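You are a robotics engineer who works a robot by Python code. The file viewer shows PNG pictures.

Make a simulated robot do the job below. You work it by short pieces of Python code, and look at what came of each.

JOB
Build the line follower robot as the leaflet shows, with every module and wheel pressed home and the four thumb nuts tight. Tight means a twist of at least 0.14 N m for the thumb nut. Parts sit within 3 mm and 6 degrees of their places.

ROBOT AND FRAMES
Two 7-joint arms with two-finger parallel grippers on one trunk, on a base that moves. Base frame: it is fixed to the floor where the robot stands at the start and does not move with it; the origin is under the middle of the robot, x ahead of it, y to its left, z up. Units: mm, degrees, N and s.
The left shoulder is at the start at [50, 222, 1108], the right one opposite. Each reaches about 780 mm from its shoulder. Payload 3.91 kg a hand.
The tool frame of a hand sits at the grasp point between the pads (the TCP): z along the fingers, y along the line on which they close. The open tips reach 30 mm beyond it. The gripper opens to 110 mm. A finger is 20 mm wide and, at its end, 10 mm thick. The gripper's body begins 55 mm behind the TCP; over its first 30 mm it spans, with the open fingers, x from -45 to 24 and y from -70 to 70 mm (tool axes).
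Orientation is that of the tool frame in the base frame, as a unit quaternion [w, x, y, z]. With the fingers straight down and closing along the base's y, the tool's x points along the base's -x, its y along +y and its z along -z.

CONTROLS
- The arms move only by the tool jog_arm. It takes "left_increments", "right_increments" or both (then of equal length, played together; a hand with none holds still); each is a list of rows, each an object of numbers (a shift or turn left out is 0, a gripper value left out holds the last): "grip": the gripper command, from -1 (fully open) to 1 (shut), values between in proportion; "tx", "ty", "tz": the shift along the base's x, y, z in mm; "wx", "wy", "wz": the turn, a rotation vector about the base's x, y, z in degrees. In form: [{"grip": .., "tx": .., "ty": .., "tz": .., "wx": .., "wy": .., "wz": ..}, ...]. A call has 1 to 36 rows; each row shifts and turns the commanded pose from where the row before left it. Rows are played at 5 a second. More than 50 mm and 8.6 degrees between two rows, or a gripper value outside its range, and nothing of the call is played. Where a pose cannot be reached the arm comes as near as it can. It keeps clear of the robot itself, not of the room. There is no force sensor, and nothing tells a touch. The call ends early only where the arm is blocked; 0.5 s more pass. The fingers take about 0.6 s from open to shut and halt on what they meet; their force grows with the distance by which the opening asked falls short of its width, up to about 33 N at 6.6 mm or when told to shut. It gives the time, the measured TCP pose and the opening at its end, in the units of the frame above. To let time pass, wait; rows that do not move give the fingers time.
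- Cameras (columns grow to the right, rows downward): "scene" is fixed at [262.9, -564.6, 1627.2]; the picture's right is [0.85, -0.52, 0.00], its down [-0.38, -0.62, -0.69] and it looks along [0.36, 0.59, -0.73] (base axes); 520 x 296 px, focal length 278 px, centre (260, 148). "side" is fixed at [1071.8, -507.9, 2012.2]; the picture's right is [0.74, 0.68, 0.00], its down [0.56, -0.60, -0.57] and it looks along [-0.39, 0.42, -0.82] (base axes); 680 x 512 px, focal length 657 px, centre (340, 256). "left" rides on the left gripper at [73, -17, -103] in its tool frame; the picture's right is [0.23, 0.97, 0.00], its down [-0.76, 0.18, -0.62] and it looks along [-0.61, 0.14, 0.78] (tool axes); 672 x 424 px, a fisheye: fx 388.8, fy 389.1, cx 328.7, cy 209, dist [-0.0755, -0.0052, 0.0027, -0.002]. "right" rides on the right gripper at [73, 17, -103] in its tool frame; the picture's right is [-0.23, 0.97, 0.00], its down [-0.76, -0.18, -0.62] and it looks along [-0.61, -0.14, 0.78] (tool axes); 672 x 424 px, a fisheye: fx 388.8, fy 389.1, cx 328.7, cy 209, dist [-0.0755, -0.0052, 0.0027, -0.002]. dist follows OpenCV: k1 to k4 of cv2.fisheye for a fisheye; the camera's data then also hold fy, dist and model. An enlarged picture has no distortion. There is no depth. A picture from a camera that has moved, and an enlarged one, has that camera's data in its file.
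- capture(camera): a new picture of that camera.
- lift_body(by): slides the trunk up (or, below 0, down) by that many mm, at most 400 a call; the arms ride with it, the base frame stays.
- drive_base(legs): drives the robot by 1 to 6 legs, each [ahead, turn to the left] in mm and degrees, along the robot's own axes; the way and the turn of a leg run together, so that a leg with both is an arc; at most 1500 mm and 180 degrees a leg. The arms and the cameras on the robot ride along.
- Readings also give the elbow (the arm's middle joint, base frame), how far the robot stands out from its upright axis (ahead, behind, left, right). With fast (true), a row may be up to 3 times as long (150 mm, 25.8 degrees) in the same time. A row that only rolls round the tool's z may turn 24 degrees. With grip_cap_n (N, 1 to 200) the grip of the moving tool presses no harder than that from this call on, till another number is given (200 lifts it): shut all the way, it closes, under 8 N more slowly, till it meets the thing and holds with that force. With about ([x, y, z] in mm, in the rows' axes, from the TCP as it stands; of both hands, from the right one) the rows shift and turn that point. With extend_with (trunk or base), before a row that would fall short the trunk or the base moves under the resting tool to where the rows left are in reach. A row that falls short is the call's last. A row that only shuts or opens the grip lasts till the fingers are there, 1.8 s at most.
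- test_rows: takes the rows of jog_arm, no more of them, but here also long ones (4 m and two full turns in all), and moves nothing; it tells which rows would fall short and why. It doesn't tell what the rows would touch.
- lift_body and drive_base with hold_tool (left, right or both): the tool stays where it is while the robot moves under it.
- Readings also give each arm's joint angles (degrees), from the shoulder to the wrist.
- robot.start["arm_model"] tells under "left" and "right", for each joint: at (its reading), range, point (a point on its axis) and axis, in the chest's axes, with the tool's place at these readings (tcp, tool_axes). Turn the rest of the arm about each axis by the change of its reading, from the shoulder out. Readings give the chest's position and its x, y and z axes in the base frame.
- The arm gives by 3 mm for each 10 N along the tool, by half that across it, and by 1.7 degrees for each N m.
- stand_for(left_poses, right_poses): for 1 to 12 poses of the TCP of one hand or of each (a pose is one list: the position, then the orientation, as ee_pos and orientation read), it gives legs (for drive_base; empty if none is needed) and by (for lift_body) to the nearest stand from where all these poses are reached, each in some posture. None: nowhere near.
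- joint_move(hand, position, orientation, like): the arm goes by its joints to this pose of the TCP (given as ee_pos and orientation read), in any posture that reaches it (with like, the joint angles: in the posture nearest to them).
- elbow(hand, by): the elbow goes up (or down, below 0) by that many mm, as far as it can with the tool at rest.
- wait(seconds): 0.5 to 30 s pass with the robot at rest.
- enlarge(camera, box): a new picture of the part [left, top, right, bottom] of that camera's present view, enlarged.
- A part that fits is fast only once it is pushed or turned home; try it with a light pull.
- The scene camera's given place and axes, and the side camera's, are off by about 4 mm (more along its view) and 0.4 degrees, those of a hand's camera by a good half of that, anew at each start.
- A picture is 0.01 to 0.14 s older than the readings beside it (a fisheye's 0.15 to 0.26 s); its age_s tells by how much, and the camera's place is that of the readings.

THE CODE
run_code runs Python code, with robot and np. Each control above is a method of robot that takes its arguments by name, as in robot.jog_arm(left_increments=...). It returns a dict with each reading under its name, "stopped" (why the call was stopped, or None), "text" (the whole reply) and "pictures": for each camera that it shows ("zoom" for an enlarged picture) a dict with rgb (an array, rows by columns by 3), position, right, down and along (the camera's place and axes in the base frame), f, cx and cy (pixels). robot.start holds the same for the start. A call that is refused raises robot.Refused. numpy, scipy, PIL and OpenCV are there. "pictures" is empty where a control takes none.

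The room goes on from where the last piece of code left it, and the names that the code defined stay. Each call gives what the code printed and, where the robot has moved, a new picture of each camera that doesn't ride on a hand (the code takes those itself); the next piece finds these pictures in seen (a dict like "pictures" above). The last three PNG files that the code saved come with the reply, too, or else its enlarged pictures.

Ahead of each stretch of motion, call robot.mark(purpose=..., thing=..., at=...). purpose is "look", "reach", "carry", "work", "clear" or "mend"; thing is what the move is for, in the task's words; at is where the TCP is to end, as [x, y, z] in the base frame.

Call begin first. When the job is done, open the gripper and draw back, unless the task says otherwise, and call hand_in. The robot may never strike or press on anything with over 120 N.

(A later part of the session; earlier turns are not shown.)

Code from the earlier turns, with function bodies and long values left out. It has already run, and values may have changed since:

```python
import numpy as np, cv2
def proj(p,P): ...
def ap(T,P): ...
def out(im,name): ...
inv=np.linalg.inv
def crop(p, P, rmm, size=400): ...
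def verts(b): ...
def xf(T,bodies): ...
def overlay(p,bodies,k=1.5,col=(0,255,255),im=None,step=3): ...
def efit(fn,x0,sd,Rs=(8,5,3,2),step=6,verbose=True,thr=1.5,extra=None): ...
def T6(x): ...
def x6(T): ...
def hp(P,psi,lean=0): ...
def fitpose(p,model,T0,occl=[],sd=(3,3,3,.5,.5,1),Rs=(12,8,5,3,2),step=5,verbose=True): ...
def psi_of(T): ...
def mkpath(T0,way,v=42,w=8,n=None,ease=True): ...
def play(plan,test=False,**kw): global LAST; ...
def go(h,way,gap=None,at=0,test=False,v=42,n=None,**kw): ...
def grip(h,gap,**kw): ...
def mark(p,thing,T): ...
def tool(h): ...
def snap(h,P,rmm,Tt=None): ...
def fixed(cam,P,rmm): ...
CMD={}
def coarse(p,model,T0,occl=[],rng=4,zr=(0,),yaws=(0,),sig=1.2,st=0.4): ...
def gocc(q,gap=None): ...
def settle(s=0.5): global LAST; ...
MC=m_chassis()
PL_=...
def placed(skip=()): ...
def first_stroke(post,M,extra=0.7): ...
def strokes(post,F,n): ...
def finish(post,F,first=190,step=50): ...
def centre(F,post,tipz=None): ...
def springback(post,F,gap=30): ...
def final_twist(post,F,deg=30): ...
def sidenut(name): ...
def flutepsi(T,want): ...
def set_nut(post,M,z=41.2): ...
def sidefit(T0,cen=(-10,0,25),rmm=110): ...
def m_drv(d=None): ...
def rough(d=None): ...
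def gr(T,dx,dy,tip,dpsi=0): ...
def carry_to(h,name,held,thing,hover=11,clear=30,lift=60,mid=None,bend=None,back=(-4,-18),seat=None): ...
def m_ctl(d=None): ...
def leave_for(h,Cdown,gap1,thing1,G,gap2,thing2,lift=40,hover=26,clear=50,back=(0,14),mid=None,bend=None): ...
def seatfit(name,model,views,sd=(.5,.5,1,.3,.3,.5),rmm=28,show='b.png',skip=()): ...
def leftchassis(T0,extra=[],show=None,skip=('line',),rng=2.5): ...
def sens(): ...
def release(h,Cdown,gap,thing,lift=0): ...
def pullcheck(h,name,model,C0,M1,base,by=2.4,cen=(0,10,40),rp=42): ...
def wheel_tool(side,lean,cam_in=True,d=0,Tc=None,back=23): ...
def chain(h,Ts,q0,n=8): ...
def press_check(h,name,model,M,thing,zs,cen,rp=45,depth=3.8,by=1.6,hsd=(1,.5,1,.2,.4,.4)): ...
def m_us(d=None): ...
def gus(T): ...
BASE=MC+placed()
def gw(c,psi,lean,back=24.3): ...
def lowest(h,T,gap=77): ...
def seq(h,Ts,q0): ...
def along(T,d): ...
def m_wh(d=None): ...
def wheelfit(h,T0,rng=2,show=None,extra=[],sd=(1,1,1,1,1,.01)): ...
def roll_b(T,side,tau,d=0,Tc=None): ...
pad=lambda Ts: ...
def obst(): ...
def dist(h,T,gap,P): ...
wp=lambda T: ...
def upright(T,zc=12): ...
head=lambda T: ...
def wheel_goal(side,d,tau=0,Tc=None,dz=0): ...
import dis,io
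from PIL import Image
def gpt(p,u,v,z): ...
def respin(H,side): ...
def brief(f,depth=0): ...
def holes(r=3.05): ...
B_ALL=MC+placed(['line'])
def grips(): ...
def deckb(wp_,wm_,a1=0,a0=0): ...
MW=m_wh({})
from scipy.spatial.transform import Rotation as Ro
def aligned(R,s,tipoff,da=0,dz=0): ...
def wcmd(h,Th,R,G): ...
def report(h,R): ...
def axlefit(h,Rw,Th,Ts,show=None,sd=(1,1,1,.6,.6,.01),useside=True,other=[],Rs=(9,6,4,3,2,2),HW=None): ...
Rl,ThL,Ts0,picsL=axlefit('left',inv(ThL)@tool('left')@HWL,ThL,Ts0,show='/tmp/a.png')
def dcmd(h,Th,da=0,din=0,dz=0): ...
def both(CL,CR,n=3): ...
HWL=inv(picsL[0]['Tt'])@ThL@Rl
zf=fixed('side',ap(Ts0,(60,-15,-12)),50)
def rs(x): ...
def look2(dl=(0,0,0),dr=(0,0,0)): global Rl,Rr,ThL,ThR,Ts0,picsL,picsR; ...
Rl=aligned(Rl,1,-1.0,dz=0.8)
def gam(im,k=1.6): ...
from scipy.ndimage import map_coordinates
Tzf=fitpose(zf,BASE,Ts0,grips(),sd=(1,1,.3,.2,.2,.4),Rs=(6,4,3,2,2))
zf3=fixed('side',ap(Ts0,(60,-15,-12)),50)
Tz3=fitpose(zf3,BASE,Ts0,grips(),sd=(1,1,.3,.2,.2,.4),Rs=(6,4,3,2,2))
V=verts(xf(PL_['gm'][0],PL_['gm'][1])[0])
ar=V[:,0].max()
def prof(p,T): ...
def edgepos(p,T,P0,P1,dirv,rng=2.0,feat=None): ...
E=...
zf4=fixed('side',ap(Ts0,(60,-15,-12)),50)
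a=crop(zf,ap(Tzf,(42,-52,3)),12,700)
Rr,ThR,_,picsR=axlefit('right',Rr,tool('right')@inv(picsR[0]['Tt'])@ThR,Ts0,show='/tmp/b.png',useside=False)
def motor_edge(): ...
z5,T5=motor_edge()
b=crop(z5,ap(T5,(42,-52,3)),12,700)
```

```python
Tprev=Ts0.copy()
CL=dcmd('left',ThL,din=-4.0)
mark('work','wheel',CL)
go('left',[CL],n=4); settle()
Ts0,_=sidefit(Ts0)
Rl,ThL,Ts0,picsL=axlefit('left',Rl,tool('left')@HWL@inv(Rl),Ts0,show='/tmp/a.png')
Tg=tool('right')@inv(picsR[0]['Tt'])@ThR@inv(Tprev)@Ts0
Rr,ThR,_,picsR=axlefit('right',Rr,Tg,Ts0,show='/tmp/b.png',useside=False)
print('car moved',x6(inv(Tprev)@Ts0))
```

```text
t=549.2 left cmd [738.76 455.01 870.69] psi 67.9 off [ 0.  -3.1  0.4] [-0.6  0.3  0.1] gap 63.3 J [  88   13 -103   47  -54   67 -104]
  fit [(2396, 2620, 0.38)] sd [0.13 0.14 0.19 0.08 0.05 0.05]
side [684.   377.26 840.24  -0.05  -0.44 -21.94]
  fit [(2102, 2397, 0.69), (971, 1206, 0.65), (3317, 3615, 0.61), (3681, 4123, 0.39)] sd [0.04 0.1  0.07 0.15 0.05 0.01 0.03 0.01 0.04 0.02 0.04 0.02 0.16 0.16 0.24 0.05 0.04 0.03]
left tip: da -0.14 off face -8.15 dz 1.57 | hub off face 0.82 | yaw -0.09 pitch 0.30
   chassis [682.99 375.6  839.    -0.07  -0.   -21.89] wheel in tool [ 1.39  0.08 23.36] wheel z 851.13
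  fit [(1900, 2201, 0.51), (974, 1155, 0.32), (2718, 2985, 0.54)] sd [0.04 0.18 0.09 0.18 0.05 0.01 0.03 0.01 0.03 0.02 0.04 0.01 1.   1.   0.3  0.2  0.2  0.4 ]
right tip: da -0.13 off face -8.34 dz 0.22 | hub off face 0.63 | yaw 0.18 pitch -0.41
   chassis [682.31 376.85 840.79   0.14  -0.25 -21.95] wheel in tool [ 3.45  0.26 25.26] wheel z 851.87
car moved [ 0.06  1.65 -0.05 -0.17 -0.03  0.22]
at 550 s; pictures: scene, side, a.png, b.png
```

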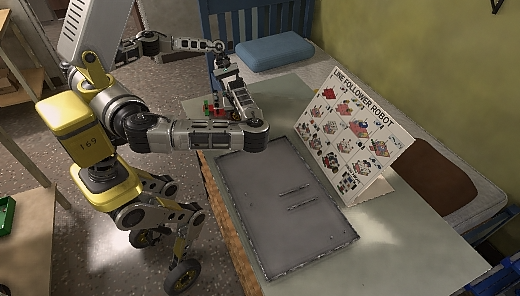

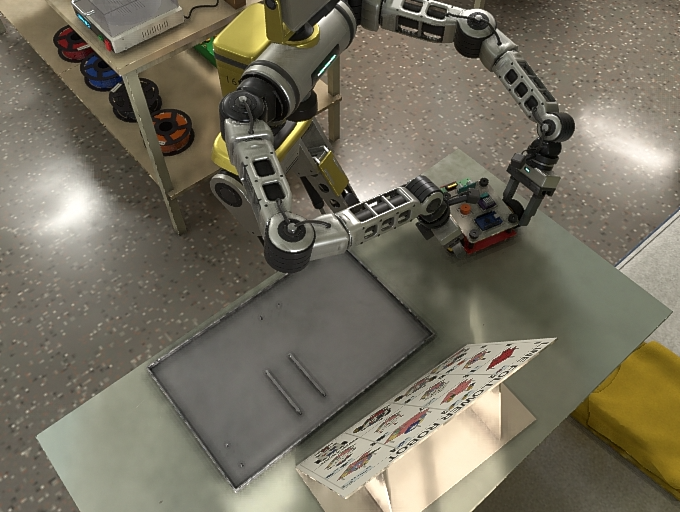

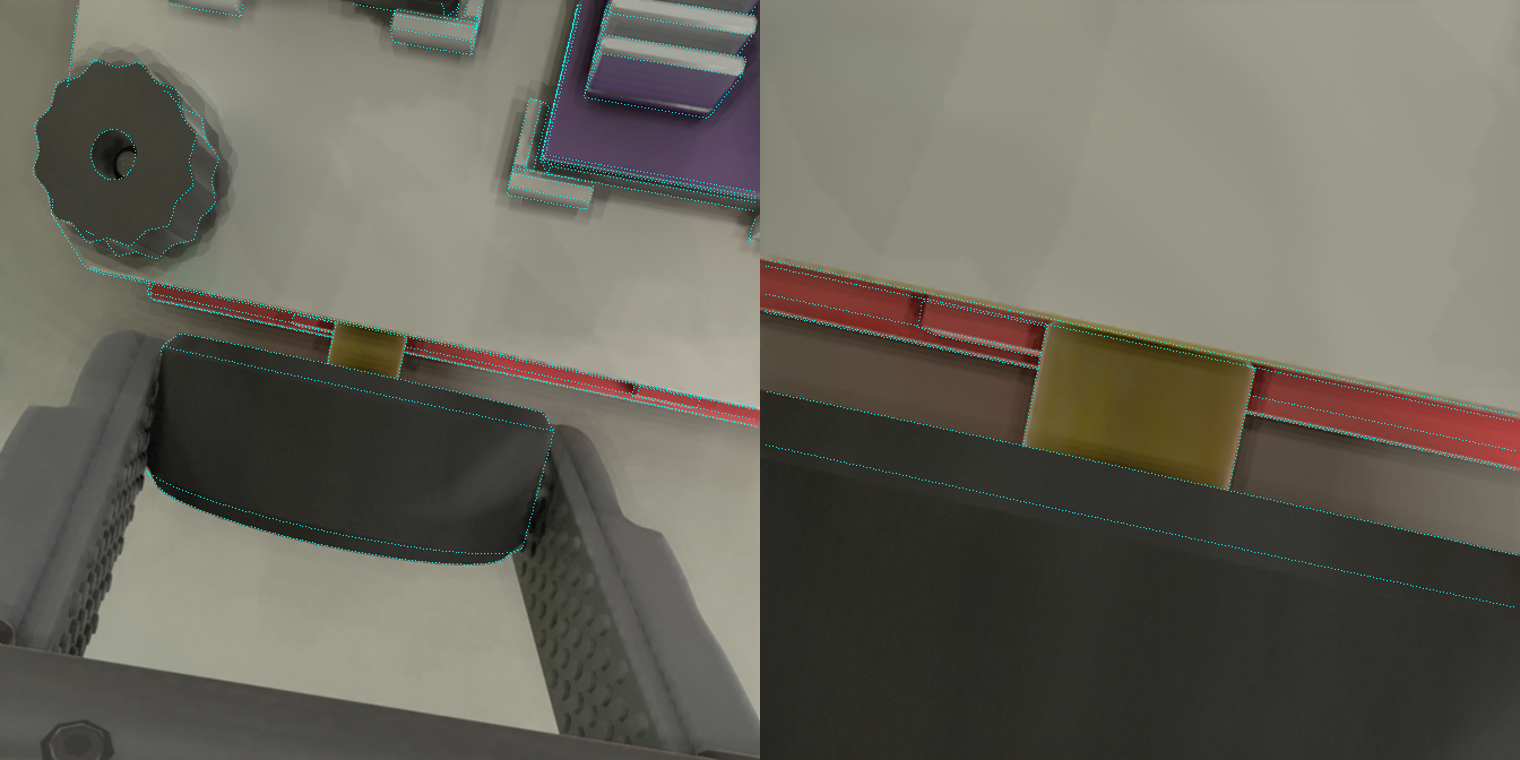

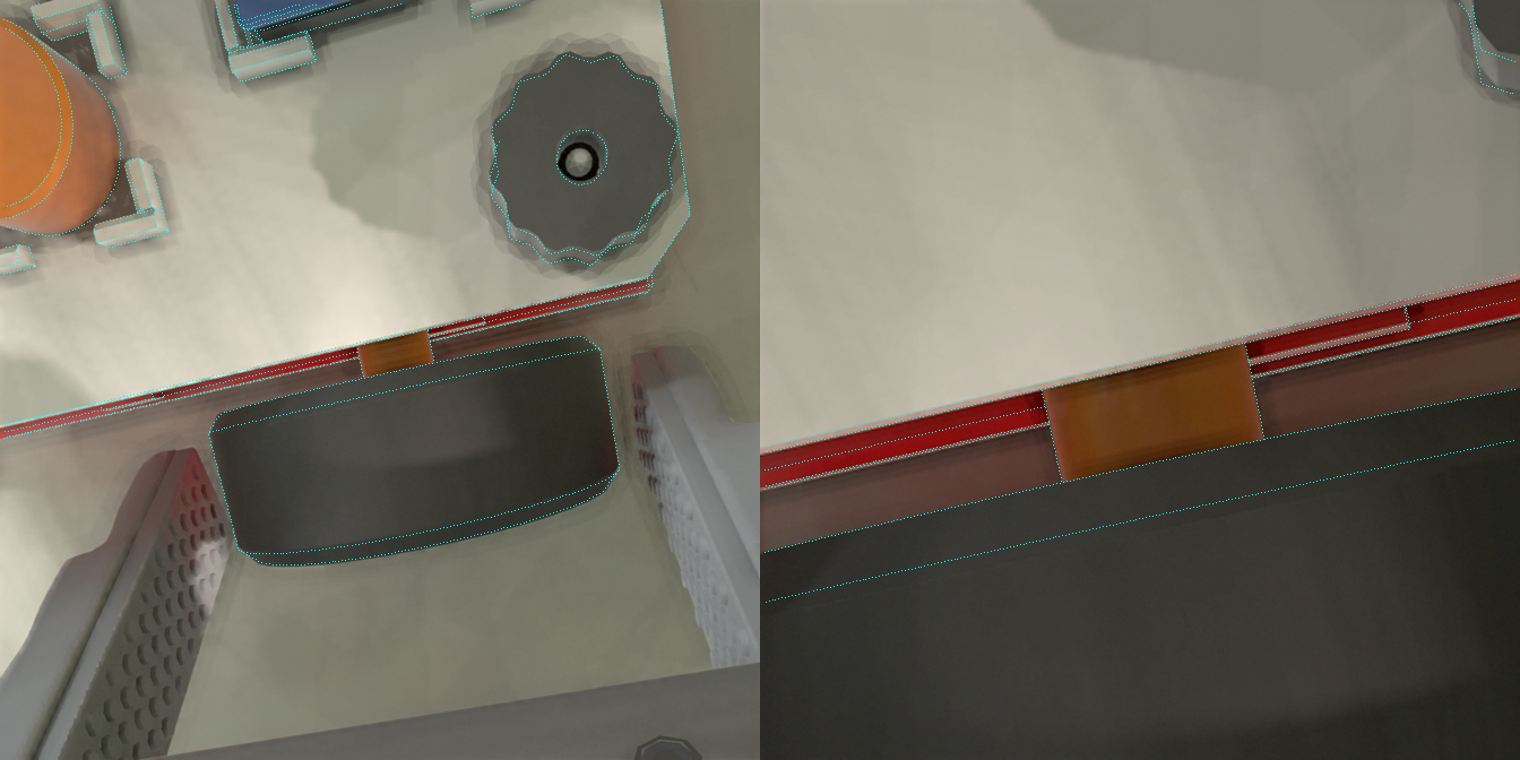

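```python
def lookL():
    global Rl,ThL,Ts0,picsL
    Rl,ThL,Ts0,picsL=axlefit('left',Rl,tool('left')@inv(picsL[0]['Tt'])@ThL@DL,Ts0,show='/tmp/a.png')
Tprev=Ts0.copy()
CL=dcmd('left',ThL,din=-3.0)
mark('work','wheel',CL)
go('left',[CL],n=3); settle()
Ts0,_=sidefit(Ts0)
Rl,ThL,Ts0,picsL=axlefit('left',Rl,tool('left')@HWL@inv(Rl),Ts0,show='/tmp/a.png')
Tg=tool('right')@inv(picsR[0]['Tt'])@ThR@inv(Tprev)@Ts0
Rr,ThR,_,picsR=axlefit('right',Rr,Tg,Ts0,show='/tmp/b.png',useside=False)
print('car moved',x6(inv(Tprev)@Ts0))
```

```text
t=550.4 left cmd [739.88 457.8  870.69] psi 67.9 off [ 0.3 -1.4  0.6] [-0.5  0.2  0.1] gap 63.3 J [  88   13 -103   46  -54   68 -105]
  fit [(2479, 2720, 0.4)] sd [0.13 0.14 0.19 0.08 0.05 0.05]
side [685.85 380.89 840.24  -0.09  -0.44 -21.88]
  fit [(2110, 2400, 0.67), (816, 1213, 0.26), (3317, 3613, 0.61), (3775, 4231, 0.38)] sd [0.04 0.1  0.06 0.13 0.05 0.01 0.03 0.01 0.04 0.02 0.03 0.02 0.15 0.16 0.24 0.05 0.04 0.03]
left tip: da -0.08 off face -8.13 dz 1.53 | hub off face 0.84 | yaw -0.05 pitch 0.30
   chassis [685.26 378.88 839.2    0.     0.02 -21.89] wheel in tool [ 1.35  0.09 23.44] wheel z 851.38
  fit [(1641, 1945, 0.41), (1004, 1199, 0.3), (2542, 2776, 0.57)] sd [0.04 0.18 0.07 0.15 0.05 0.01 0.03 0.01 0.04 0.02 0.04 0.01 1.   1.   0.3  0.2  0.2  0.4 ]
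right tip: da -0.29 off face -8.36 dz 0.20 | hub off face 0.61 | yaw -0.08 pitch -0.23
   chassis [684.1  380.43 840.85   0.1   -0.19 -21.85] wheel in tool [ 7.11  0.64 27.01] wheel z 851.86
car moved [ 0.33  4.08  0.04 -0.    0.02  0.04]
at 551 s; pictures: scene, side, a.png, b.png
```

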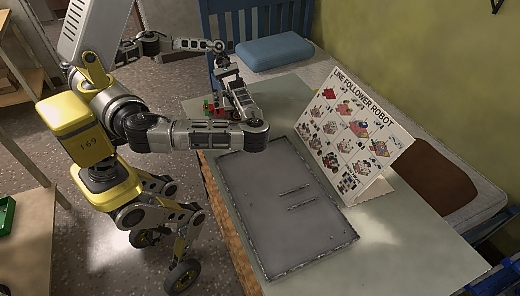

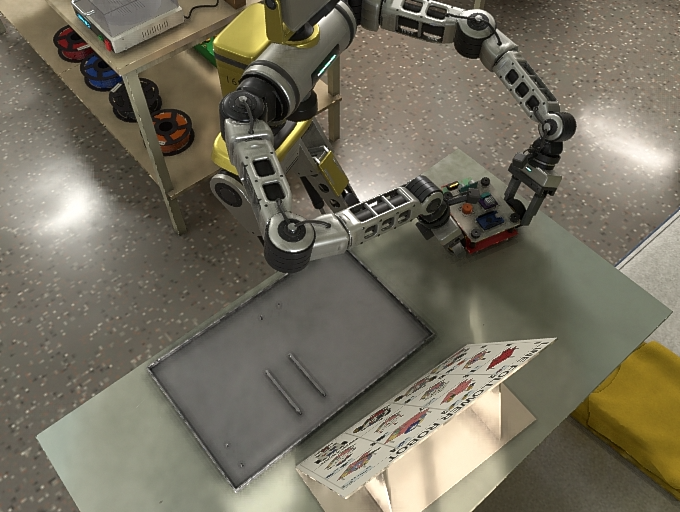

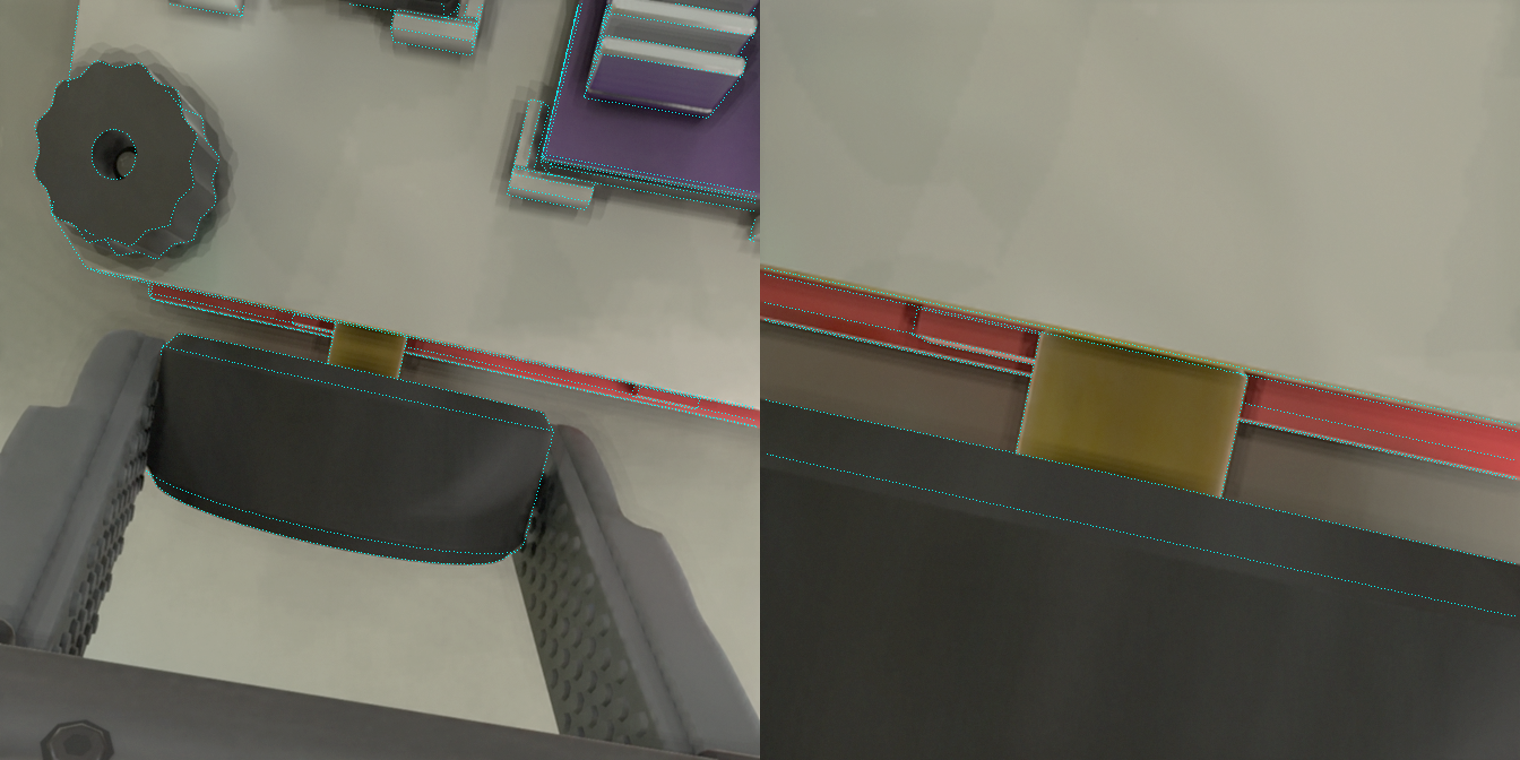

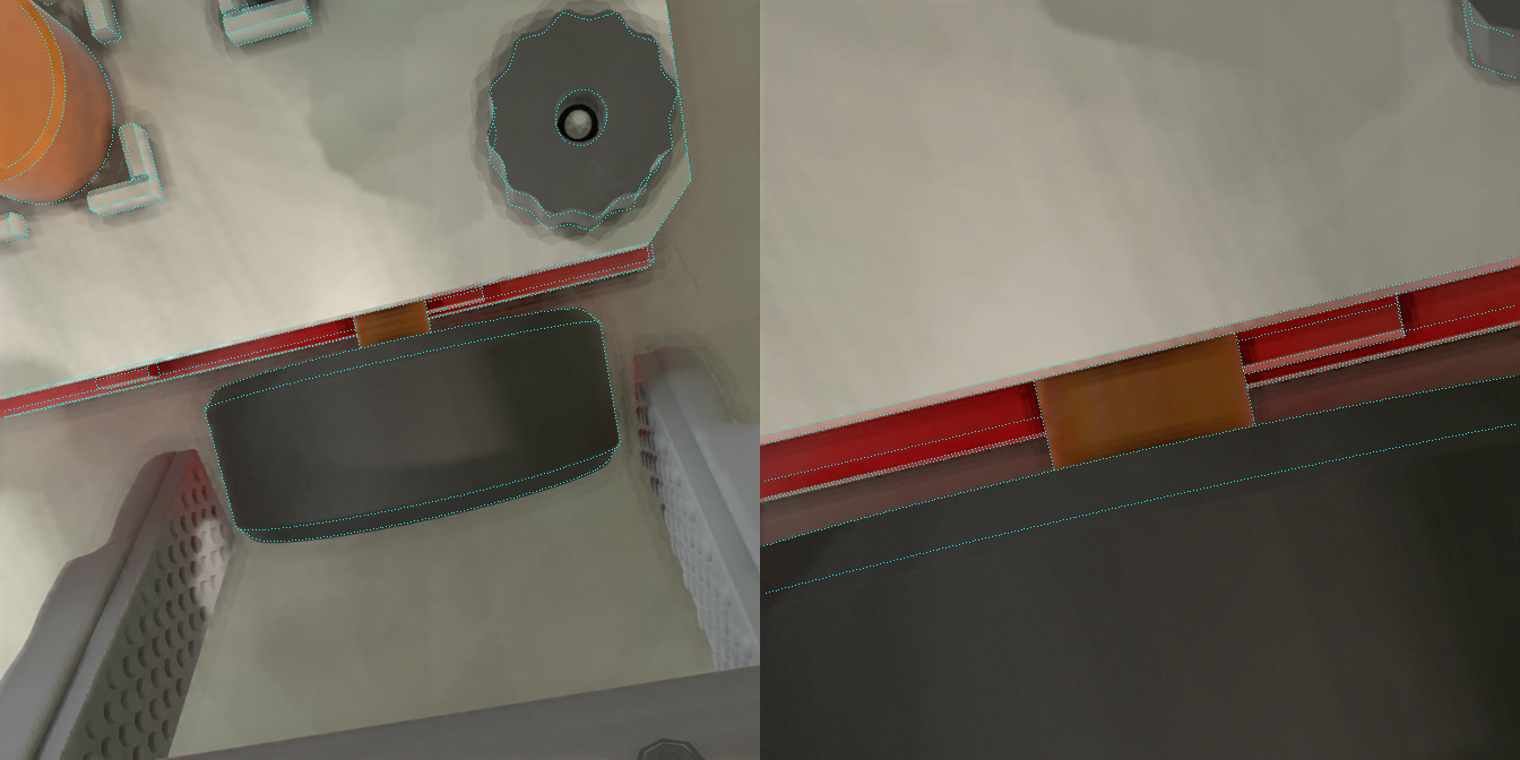

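```python
CL=dcmd('left',ThL,din=-17.0); CR=dcmd('right',ThR,din=-13.0)
mark('clear','wheel',CL)
C0=CMD['left'].copy(); R0=CMD['right'].copy()
play({'left':([C0]*3+mkpath(C0,[CL],n=3),{0:76}),'right':([R0]*3+mkpath(R0,[CR],n=3),{})}); settle()
Tprev=Ts0.copy(); Ts0,_=sidefit(Ts0)
def chassis_from(h,Th):
    s=1 if h=='left' else -1
    z3=snap(h,ap(Th,(5,s*45,30)),75); oc=gocc(z3); T=coarse(z3,B_ALL,Th,oc,3,(-1,0,1)); return fitpose(z3,B_ALL,T,oc,sd=(2,2,2,.4,.4,.6),Rs=(8,5,3,2,2))
ThL=chassis_from('left',ThL); ThR=chassis_from('right',ThR)
Rl,ThL,Ts0,picsL=axlefit('left',Rl,ThL,Ts0,show='/tmp/a.png')
Rr,ThR,_,picsR=axlefit('right',Rr,ThR,Ts0,show='/tmp/b.png',useside=False)
z5,T5=motor_edge()
```

```text
t=552.7 left cmd [746.22 473.57 870.69] psi 67.9 off [ 0.7 -0.9 -0.4] [-0.1 -0.1  0.1] gap 76.7 J [  87   12 -102   41  -54   70 -108]
 t=552.7 right cmd [668.37 266.48 873.  ] psi -112.6 off [-0.6  1.   0. ] [-0.2 -0.6  0.4] gap 74.2 J [  83   48  -93  108 -102   58    9]
  fit [(2679, 2955, 0.39)] sd [0.13 0.13 0.19 0.08 0.05 0.05]
side [685.89 380.72 840.25   0.08  -0.43 -21.89]
  fit [(1768, 2001, 0.49)] sd [0.05 0.06 0.09 0.08 0.05 0.03]
  fit [(1738, 1969, 0.47)] sd [0.07 0.07 0.08 0.08 0.06 0.04]
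  fit [(1458, 1725, 0.43), (1021, 1216, 0.37), (2467, 2707, 0.55), (3920, 4443, 0.38)] sd [0.04 0.09 0.03 0.05 0.05 0.01 0.03 0.02 0.05 0.02 0.04 0.02 0.15 0.16 0.24 0.05 0.04 0.03]
left tip: da 0.17 off face -8.12 dz 1.26 | hub off face 0.85 | yaw -0.10 pitch 0.71
   chassis [684.88 379.16 839.14   0.42  -0.01 -21.9 ] wheel in tool [18.62 -0.94 29.79] wheel z 851.39
  fit [(1476, 1738, 0.46), (832, 1100, 0.23), (2335, 2615, 0.51)] sd [0.04 0.18 0.04 0.05 0.05 0.01 0.03 0.02 0.04 0.02 0.03 0.02 1.   1.   0.3  0.2  0.2  0.4 ]
right tip: da -0.47 off face -8.54 dz 0.11 | hub off face 0.43 | yaw -0.03 pitch -0.20
   chassis [683.56 379.72 839.6   -0.19   0.03 -21.8 ] wheel in tool [17.56 -0.13 32.13] wheel z 850.87
[685.96 380.53 840.13  -0.03  -0.47 -21.81] {'motor bottom': 0.79, 'plate rear low': 0.98, 'plate rear low2': 0.93, 'deck rear low': 0.43}
at 553 s; pictures: scene, side, a.png, b.png
```

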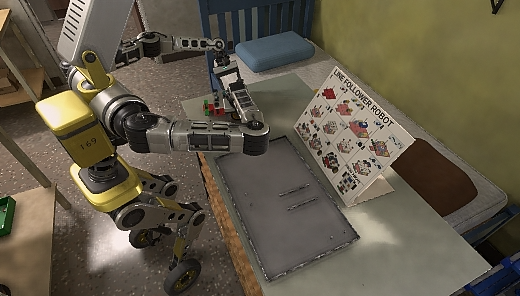

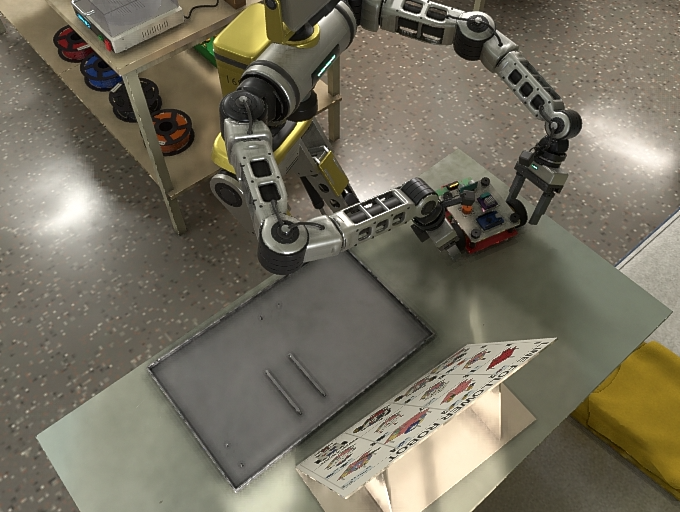

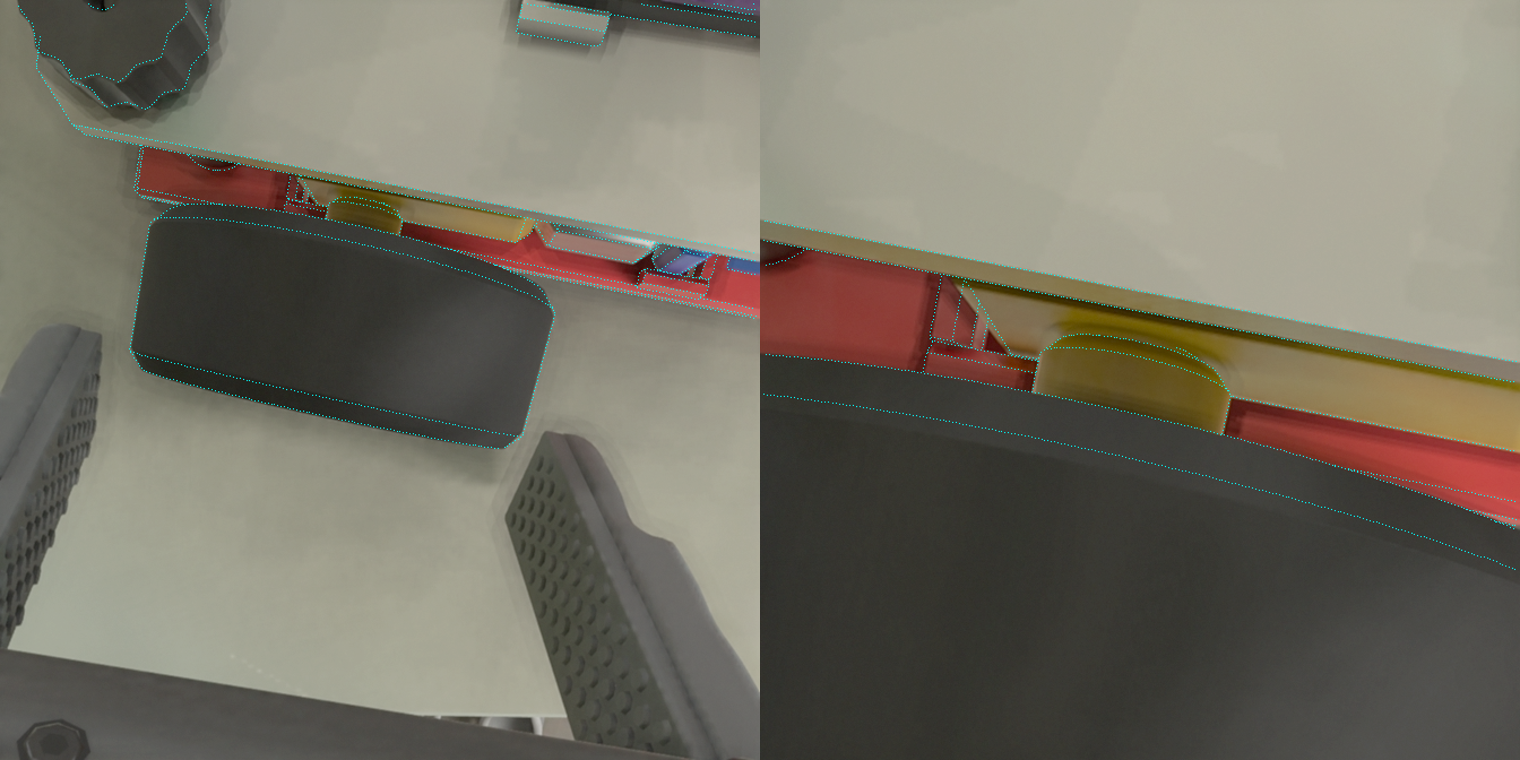

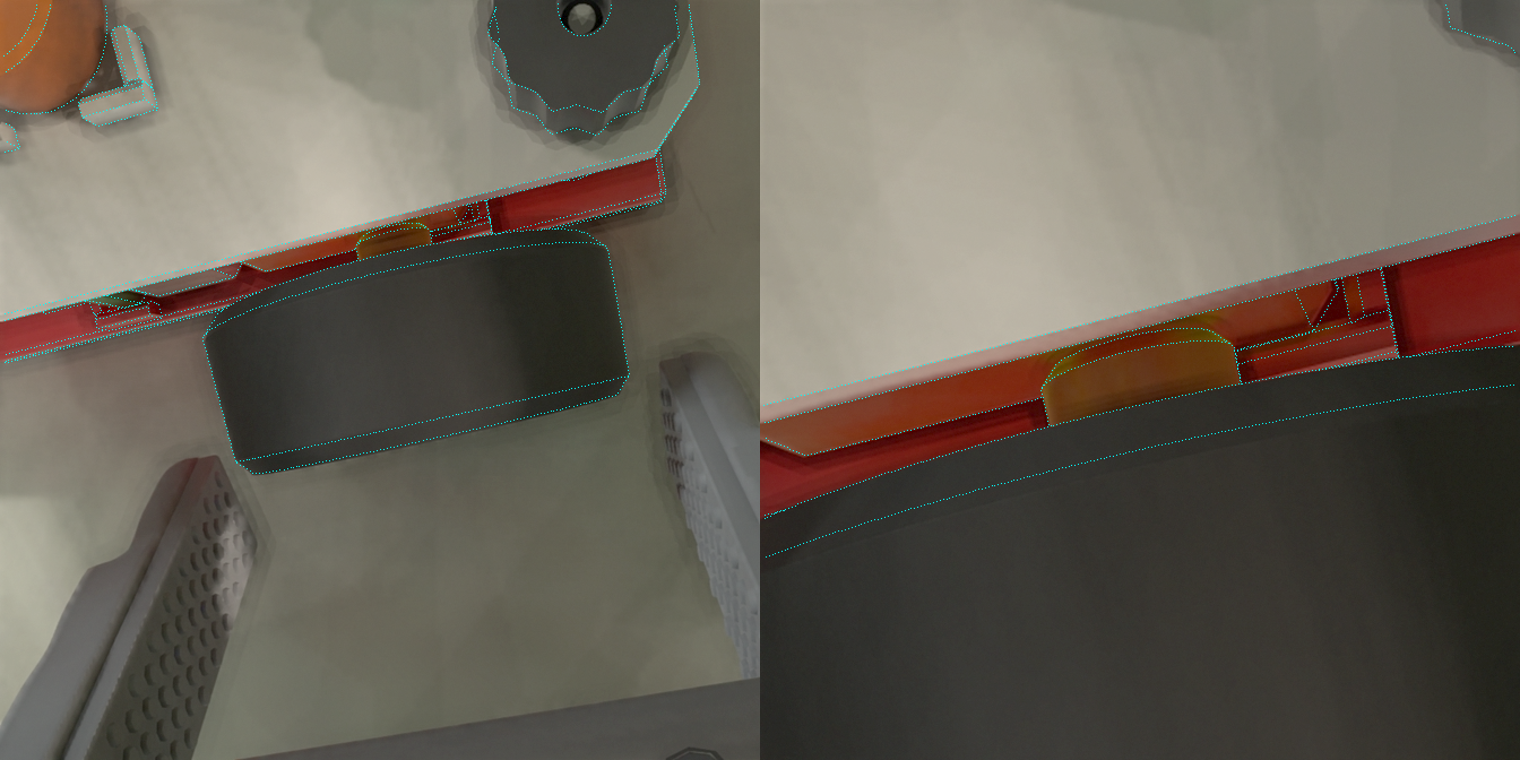

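```python
def motorfit(h,show=None,side=False,scene=False,sd=(1,1,1,2,1.5,1)):
    s=1 if h=='left' else -1; nm='bm' if s>0 else 'gm'; Th=ThL if s>0 else ThR; Rw=Rl if s>0 else Rr
    Tt=tool(h); zz=[snap(h,ap(Th,(a_,s*60,10)),r_,Tt) for a_,r_ in ((30,18),(5,18),(-18,18))]+[snap(h,ap(Th,(5,s*45,30)),75,Tt)]
    oc=gocc(zz[0]); og=grips(); B0=MC+placed(['line',nm]); R0,Mm=PL_[nm][:2]
    ex=[]
    if side: ex.append(fixed('side',ap(Ts0,(25,s*45,15)),55))
    if scene: ex.append(fixed('scene',ap(Ts0,(-10,s*45,15)),70))
    Tex=[fitpose(p,B0,Ts0 if p['f']>0 else Ts0,og,sd=(2,2,.5,.3,.3,.5),Rs=(8,5,3,2,2),verbose=False) for p in ex]
    def fn(x):
        B=B0+xf(R0@T6(x[:6]),Mm)+xf(Rw@T6(x[6:12]),MW)
        return [(p,xf(Th@T6(x[12:18]),B)+oc) for p in zz]+[(p,xf(T@T6(x[18+6*i:24+6*i]),B)+og) for i,(p,T) in enumerate(zip(ex,Tex))]
    x=efit(fn,np.zeros(18+6*len(ex)),list(sd)+[.5,.5,.5,.6,.6,.01]+[1,1,1,.3,.3,.3]+[1,1,.3,.2,.2,.4]*len(ex),Rs=(10,7,5,3,2,2),step=3,verbose=False)
    Rm=R0@T6(x[:6]); W=Rw@T6(x[6:12])
    print(nm,'shift',np.round(x[:6],2),'sd',np.round(efit.sd[:6],2)); report(h,W); report(h,R0@inv(Rm)@W)
    if show:
        V=fn(x); V0=fn(np.r_[np.zeros(6),x[6:]])
        rs_=lambda im:np.array(Image.fromarray(im).resize((600,600)))
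        out(np.vstack([np.hstack([rs_(overlay(p,B,k=1.7)) for p,B in VV[:3]])[150:450] for VV in (V0,V)]+[np.hstack([rs_(gam(p['rgb'],1.7)) for p,B in V[:3]])[150:450]]),show)
    return Rm,W
RmL,_=motorfit('left','/tmp/a.png'); RmR,_=motorfit('right','/tmp/b.png',side=True)
```

```text
bm shift [ 0.23  0.36  0.8   0.15  0.15 -0.54] sd [0.03 0.03 0.14 0.05 0.15 0.04]
left tip: da 0.20 off face -8.16 dz 0.86 | hub off face 0.81 | yaw -0.09 pitch 0.65
left tip: da -0.08 off face -8.31 dz 0.11 | hub off face 0.66 | yaw 0.45 pitch 0.80
gm shift [-0.01 -0.47  0.12 -1.45 -2.46  0.25] sd [0.05 0.03 0.13 0.11 0.19 0.04]
right tip: da -0.50 off face -8.31 dz 0.24 | hub off face 0.66 | yaw 0.01 pitch -0.60
right tip: da -0.05 off face -8.43 dz -0.75 | hub off face 0.54 | yaw 0.26 pitch 0.85
at 553 s; pictures: a.png, b.png
```

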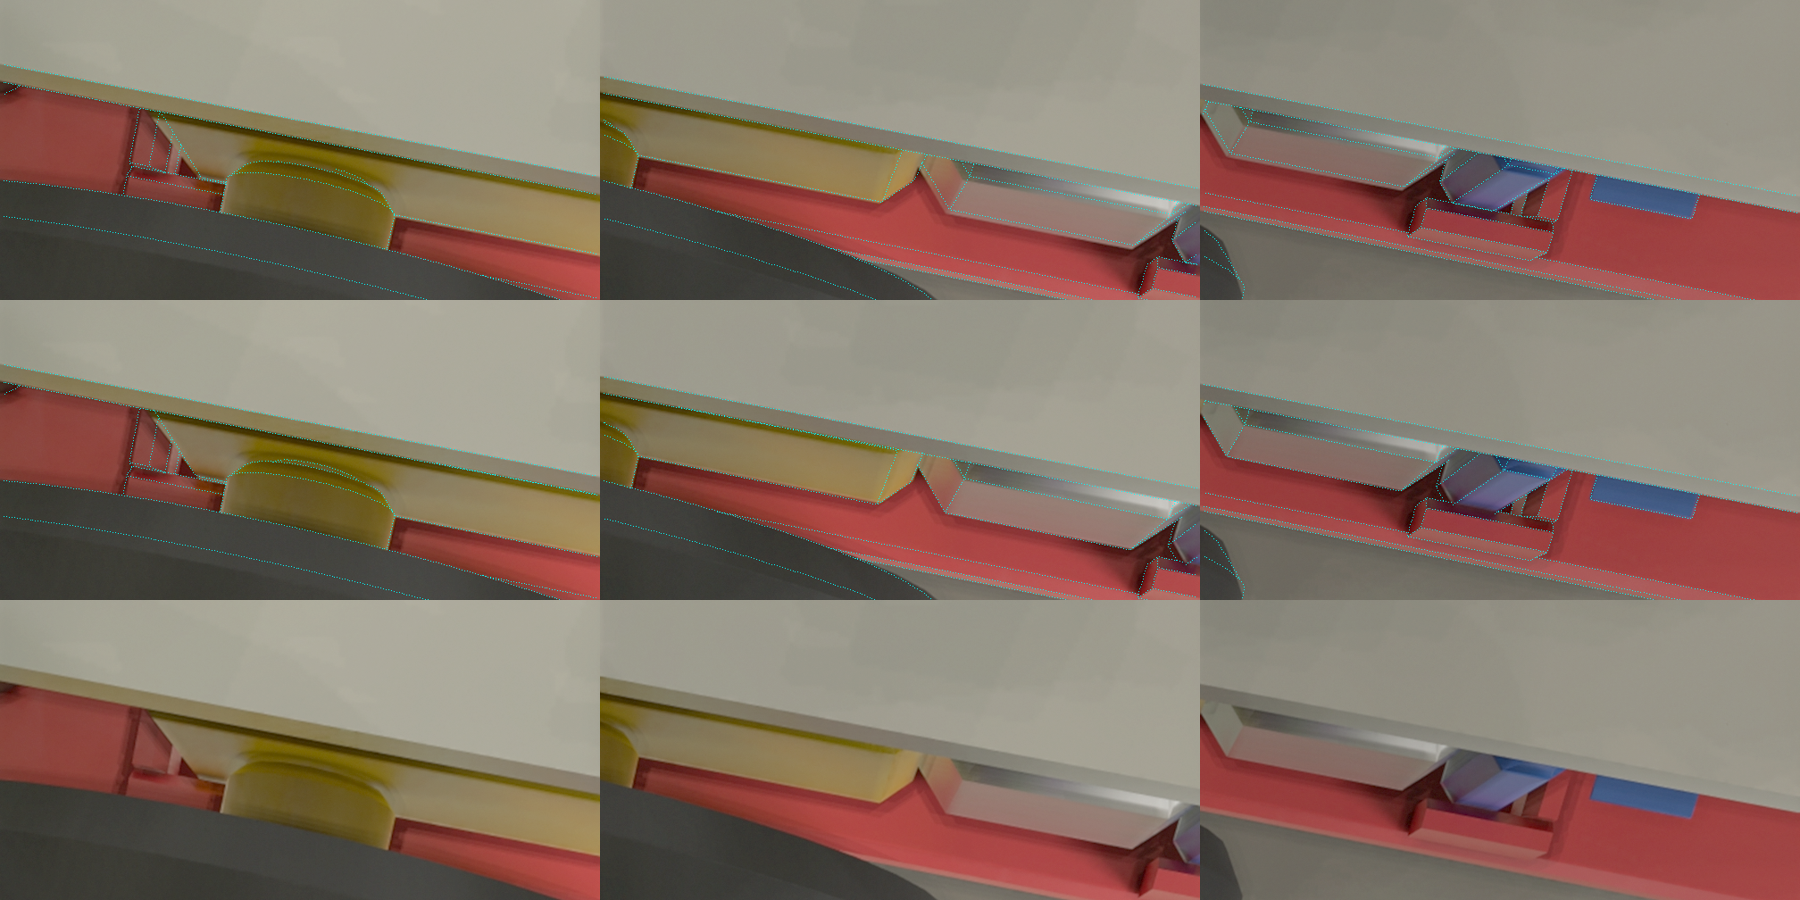

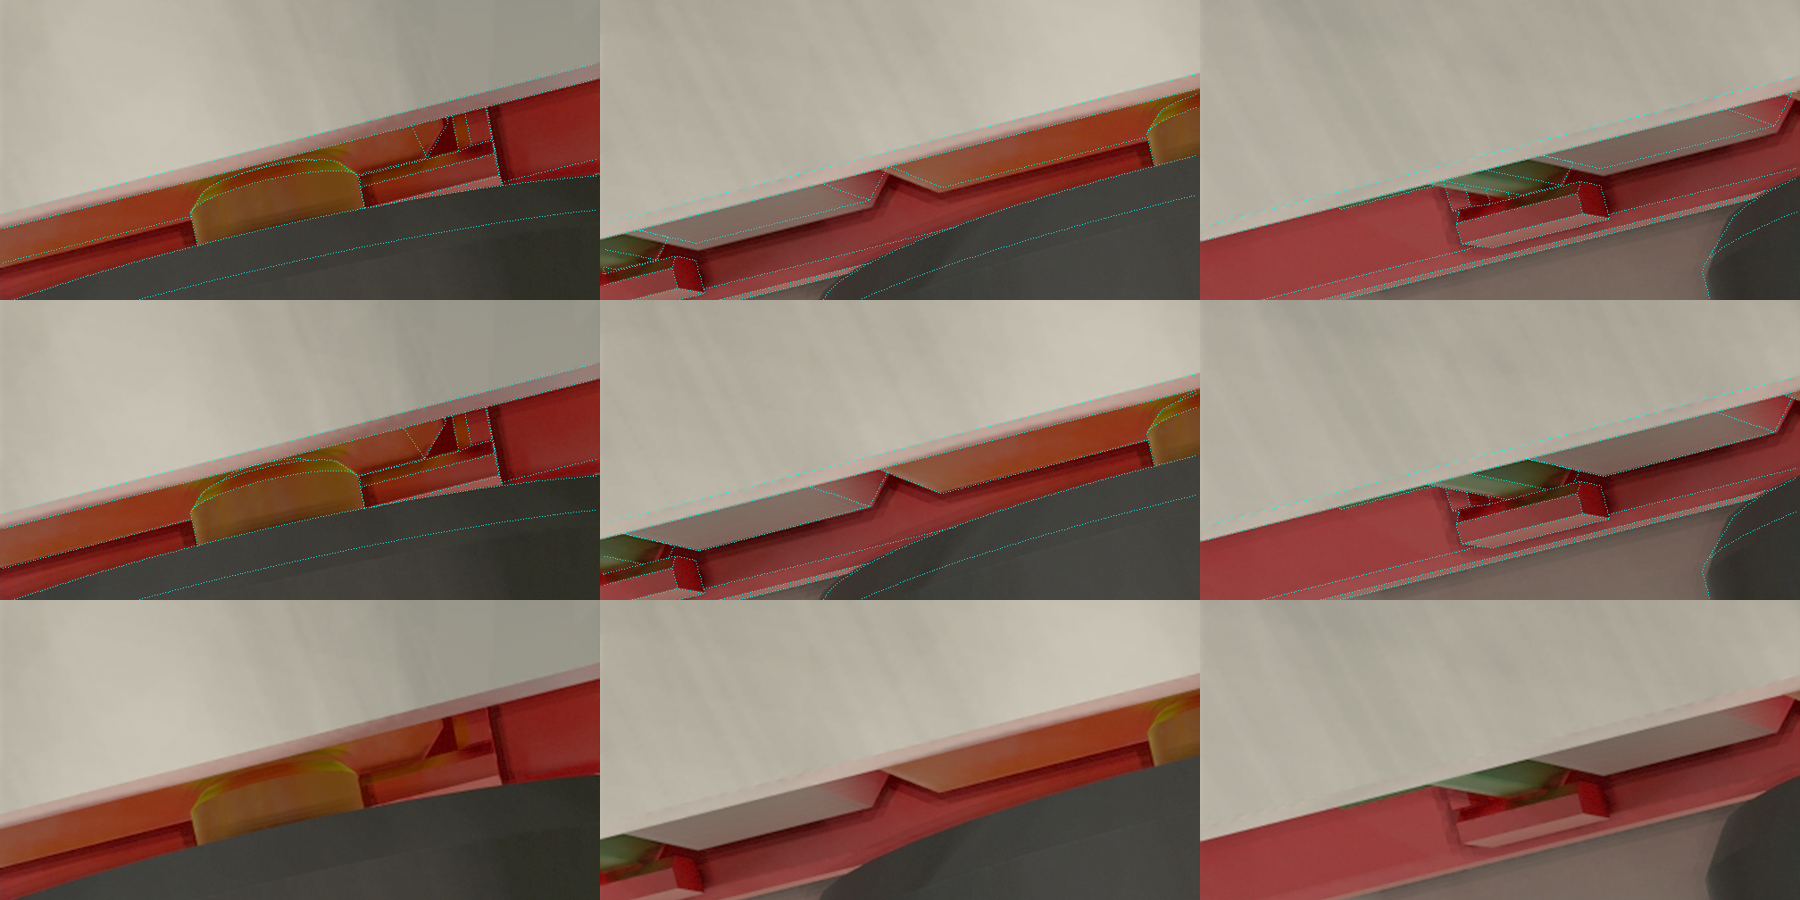

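```python
def wgrasp(h,Th,lean,tau,R=None,zw=11.3,back=24.0):
    s=1 if h=='left' else -1
    c=ap(Th@R,(0,0,zw)); ax=-(Th@R)[:3,2]; psi=np.degrees(np.arctan2(ax[1],ax[0]))
    H=gw(c,psi,-lean,back)
    Q=np.eye(4); Q[:3,:3]=Ro.from_rotvec(np.radians(tau)*flat3(-ax)).as_matrix(); Q[:3,3]=c-Q[:3,:3]@c
    return Q@H
def flat3(v): v=np.array([v[0],v[1],0.]); return v/np.linalg.norm(v)
print(np.round(wgrasp('left',ThL,25,-15,Rl),2)); print(np.round(wgrasp('left',ThL,25,15,Rl),2)); print(np.round(CMD['left'],2))
for lean,tau in ((33,15),(33,-15),(33,0),(35,25),(35,-25)):
    G=wgrasp('left',ThL,lean,tau,Rl); print(lean,tau,'cam in chassis',np.round(ap(inv(ThL)@G,(73,-17,-103)),0),end=' '); go('left',[G],test=True)
for lean,tau in ((33,0),(35,0)):
    G=wgrasp('right',ThR,lean,tau,Rr); print(lean,tau,'cam in chassis',np.round(ap(inv(ThR)@G,(73,17,-103)),0),end=' '); go('right',[G],test=True)
print([(j['range']) for j in robot.start['arm_model']['left']['joints']] if 'joints' in robot.start['arm_model']['left'] else robot.start['arm_model']['left'].keys())
print([(np.round(verts(b).min(0),1).tolist(),np.round(verts(b).max(0),1).tolist()) for b in MC if verts(b)[:,1].min()>35 and verts(b)[:,2].max()<9 and verts(b)[:,2].max()>1])
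print([(np.round(verts(b).min(0),1).tolist(),np.round(verts(b).max(0),1).tolist()) for b in xf(*PL_['bm'][:2])])
```

```text
Traceback (most recent call last):
  File "code252", line 9, in <module>
    print(np.round(wgrasp('left',ThL,25,-15,Rl),2)); print(np.round(wgrasp('left',ThL,25,15,Rl),2)); print(np.round(CMD['left'],2))
                   ~~~~~~^^^^^^^^^^^^^^^^^^^^^^
  File "code252", line 5, in wgrasp
    H=gw(c,psi,-lean,back)
  File "code204", line 5, in gw
    H=hp(c,psi,lean);H[:3,3]-=back*H[:3,2];H[:3,3]+=0.25*H[:3,1];return H
ValueError: matmul: Input operand 1 has a mismatch in its core dimension 0, with gufunc signature (n?,k),(k,m?)->(n?,m?) (size 4 is different from 3)
at 553 s; pictures: none, as the robot has not moved
```

```python
brief(hp); brief(psi_of)
import types,builtins
used={}
for n,f in list(globals().items()):
    if isinstance(f,types.FunctionType) and f.__globals__ is globals():
        def names(c):
            s={i.argval for i in dis.get_instructions(c) if i.opname=='LOAD_GLOBAL'}
            for k in c.co_consts:
                if hasattr(k,'co_code'): s|=names(k)
            return s
        for g_ in names(f.__code__): used.setdefault(g_,[]).append(n)
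for v in ['R0','a','b','E','V','z','x','r','p','G','R','T','U','D0','C0','H','O','c','q','W','im','idx','res','off','way','oc','og','fn','old','new','zf','E1','E2','pl','pr','ps','Pl','Pr','Pm','G1','G2','HL','HR','CL','CR','Ts','T0','Tt','T5','z1','z2','z3','zs','rs','o','m','psi','HH','PH','g2','foot','prof','gam','both','holes','grips','report','aligned','brief','ar','Ro','Rl','Rr','Tg','Tn','dx','Gt','HO','k','n','f','v','lean','tau']:
    if v in used: print(v,used[v][:12])
```

```text
hp : np .eye 4 C1 =>T; Rz psi C1 Ry lean unary_nega C1 @ R0 @ T None 3 build_slic None 3 build_slic T2 =>; P, T None 3 build_slic 3 T2 =>; T return_val
psi_of : float np .degrees np .arctan2 T (0, 1) binary_sub unary_nega T (1, 1) binary_sub C2 C1 C1 return_val
R0 ['hp']
E ['motor_edge']
D0 ['deckb']
zf ['fn', 'rs']
E1 ['rs']
E2 ['rs']
rs ['postures']
HH ['report']
PH ['aligned', 'report']
foot ['fn']
gam ['motorfit']
grips ['axlefit', 'motor_edge', 'motorfit']
report ['axlefit', 'motorfit']
brief ['brief']
ar ['prof']
Ro ['aligned', 'wgrasp']
Rl ['look2', 'lookL', 'motorfit']
Rr ['look2', 'motorfit']
at 553 s; pictures: none, as the robot has not moved
```

```python
R0=np.diag([-1.,1,-1]); rs=np.random.default_rng(0)
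print(np.round(wgrasp('left',ThL,25,-15,Rl),2)); print(np.round(CMD['left'],2))
for lean,tau in ((33,15),(33,-15),(33,0),(35,25),(35,-25)):
    G=wgrasp('left',ThL,lean,tau,Rl); print(lean,tau,'cam in chassis',np.round(ap(inv(ThL)@G,(73,-17,-103)),0),end=' '); go('left',[G],test=True)
for lean,tau in ((33,0),(35,0)):
    G=wgrasp('right',ThR,lean,tau,Rr); print(lean,tau,'cam in chassis',np.round(ap(inv(ThR)@G,(73,17,-103)),0),end=' '); go('right',[G],test=True)
print([(np.round(verts(b).min(0),1).tolist(),np.round(verts(b).max(0),1).tolist()) for b in MC if verts(b)[:,1].min()>35 and verts(b)[:,2].max()<9 and verts(b)[:,2].max()>1])
print([(np.round(verts(b).min(0),1).tolist(),np.round(verts(b).max(0),1).tolist()) for b in xf(*PL_['bm'][:2])])
```

```text
[[ -0.24  -0.9   -0.38 749.99]
 [ -0.88   0.36  -0.3  450.97]
 [  0.41   0.26  -0.88 872.46]
 [  0.     0.     0.     1.  ]]
[[ -0.44  -0.89   0.06 746.22]
 [ -0.8    0.36  -0.48 473.57]
 [  0.41  -0.26  -0.88 870.69]
 [  0.     0.     0.     1.  ]]
33 15 cam in chassis [  6.  90. 157.] 2 rows: every row is in reach
33 -15 cam in chassis [ 82.  90. 149.] 6 rows: left hand would fall short: row 3, 4, 5 (row 3: the arm is stretched; short by 4.0 mm and 6.0 degrees; no clear posture reaches the last pose from here; it does with the base 200.0 mm ahead and 0.0 to the left; with extend_with the robot looks for a place from which the rows are in reach)
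33 0 cam in chassis [ 45.  90. 158.] 4 rows: left hand would fall short: row 3 (row 3: the arm is stretched; short by 6.0 mm and 6.0 degrees; no clear posture reaches the last pose from here; it does with the base 100.0 mm ahead and 0.0 to the left; it does with the tool turned by [-9.0, -23.0, 16.0] degrees about the base axes; with extend_with the robot looks for a place from which the rows are in reach)
35 25 cam in chassis [-18.  95. 151.] 4 rows: every row is in reach
35 -25 cam in chassis [105.  95. 137.] 7 rows: left hand would fall short: row 3, 4, 5, 6 (row 3: the arm is stretched; short by 4.0 mm and 6.0 degrees; no clear posture reaches the last pose from here; it does with the base 200.0 mm ahead and 0.0 to the left; with extend_with the robot looks for a place from which the rows are in reach)
33 0 cam in chassis [ 45. -89. 157.] 1 rows: every row is in reach
35 0 cam in chassis [ 45. -94. 157.] 3 rows: every row is in reach
[([33.0, 59.9, 0.0], [42.9, 62.4, 4.9]), ([40.4, 54.7, 0.0], [42.9, 60.0, 4.9]), ([33.0, 37.6, 0.0], [42.9, 40.1, 4.9]), ([40.4, 40.0, 0.0], [42.9, 45.3, 4.9]), ([-26.9, 59.9, 0.0], [-17.0, 62.4, 4.9]), ([-26.9, 54.7, 0.0], [-24.4, 60.0, 4.9]), ([-26.9, 37.6, 0.0], [-17.0, 40.1, 4.9]), ([-26.9, 40.0, 0.0], [-24.4, 45.3, 4.9])]
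[([1.9, 40.4, 0.0], [40.0, 59.5, 22.2]), ([-18.6, 40.4, 0.5], [2.4, 59.5, 19.6]), ([-24.1, 40.4, 0.0], [-18.0, 59.5, 19.2]), ([24.7, 59.6, 7.5], [31.1, 59.6, 13.9])]
at 553 s; pictures: scene, side
```

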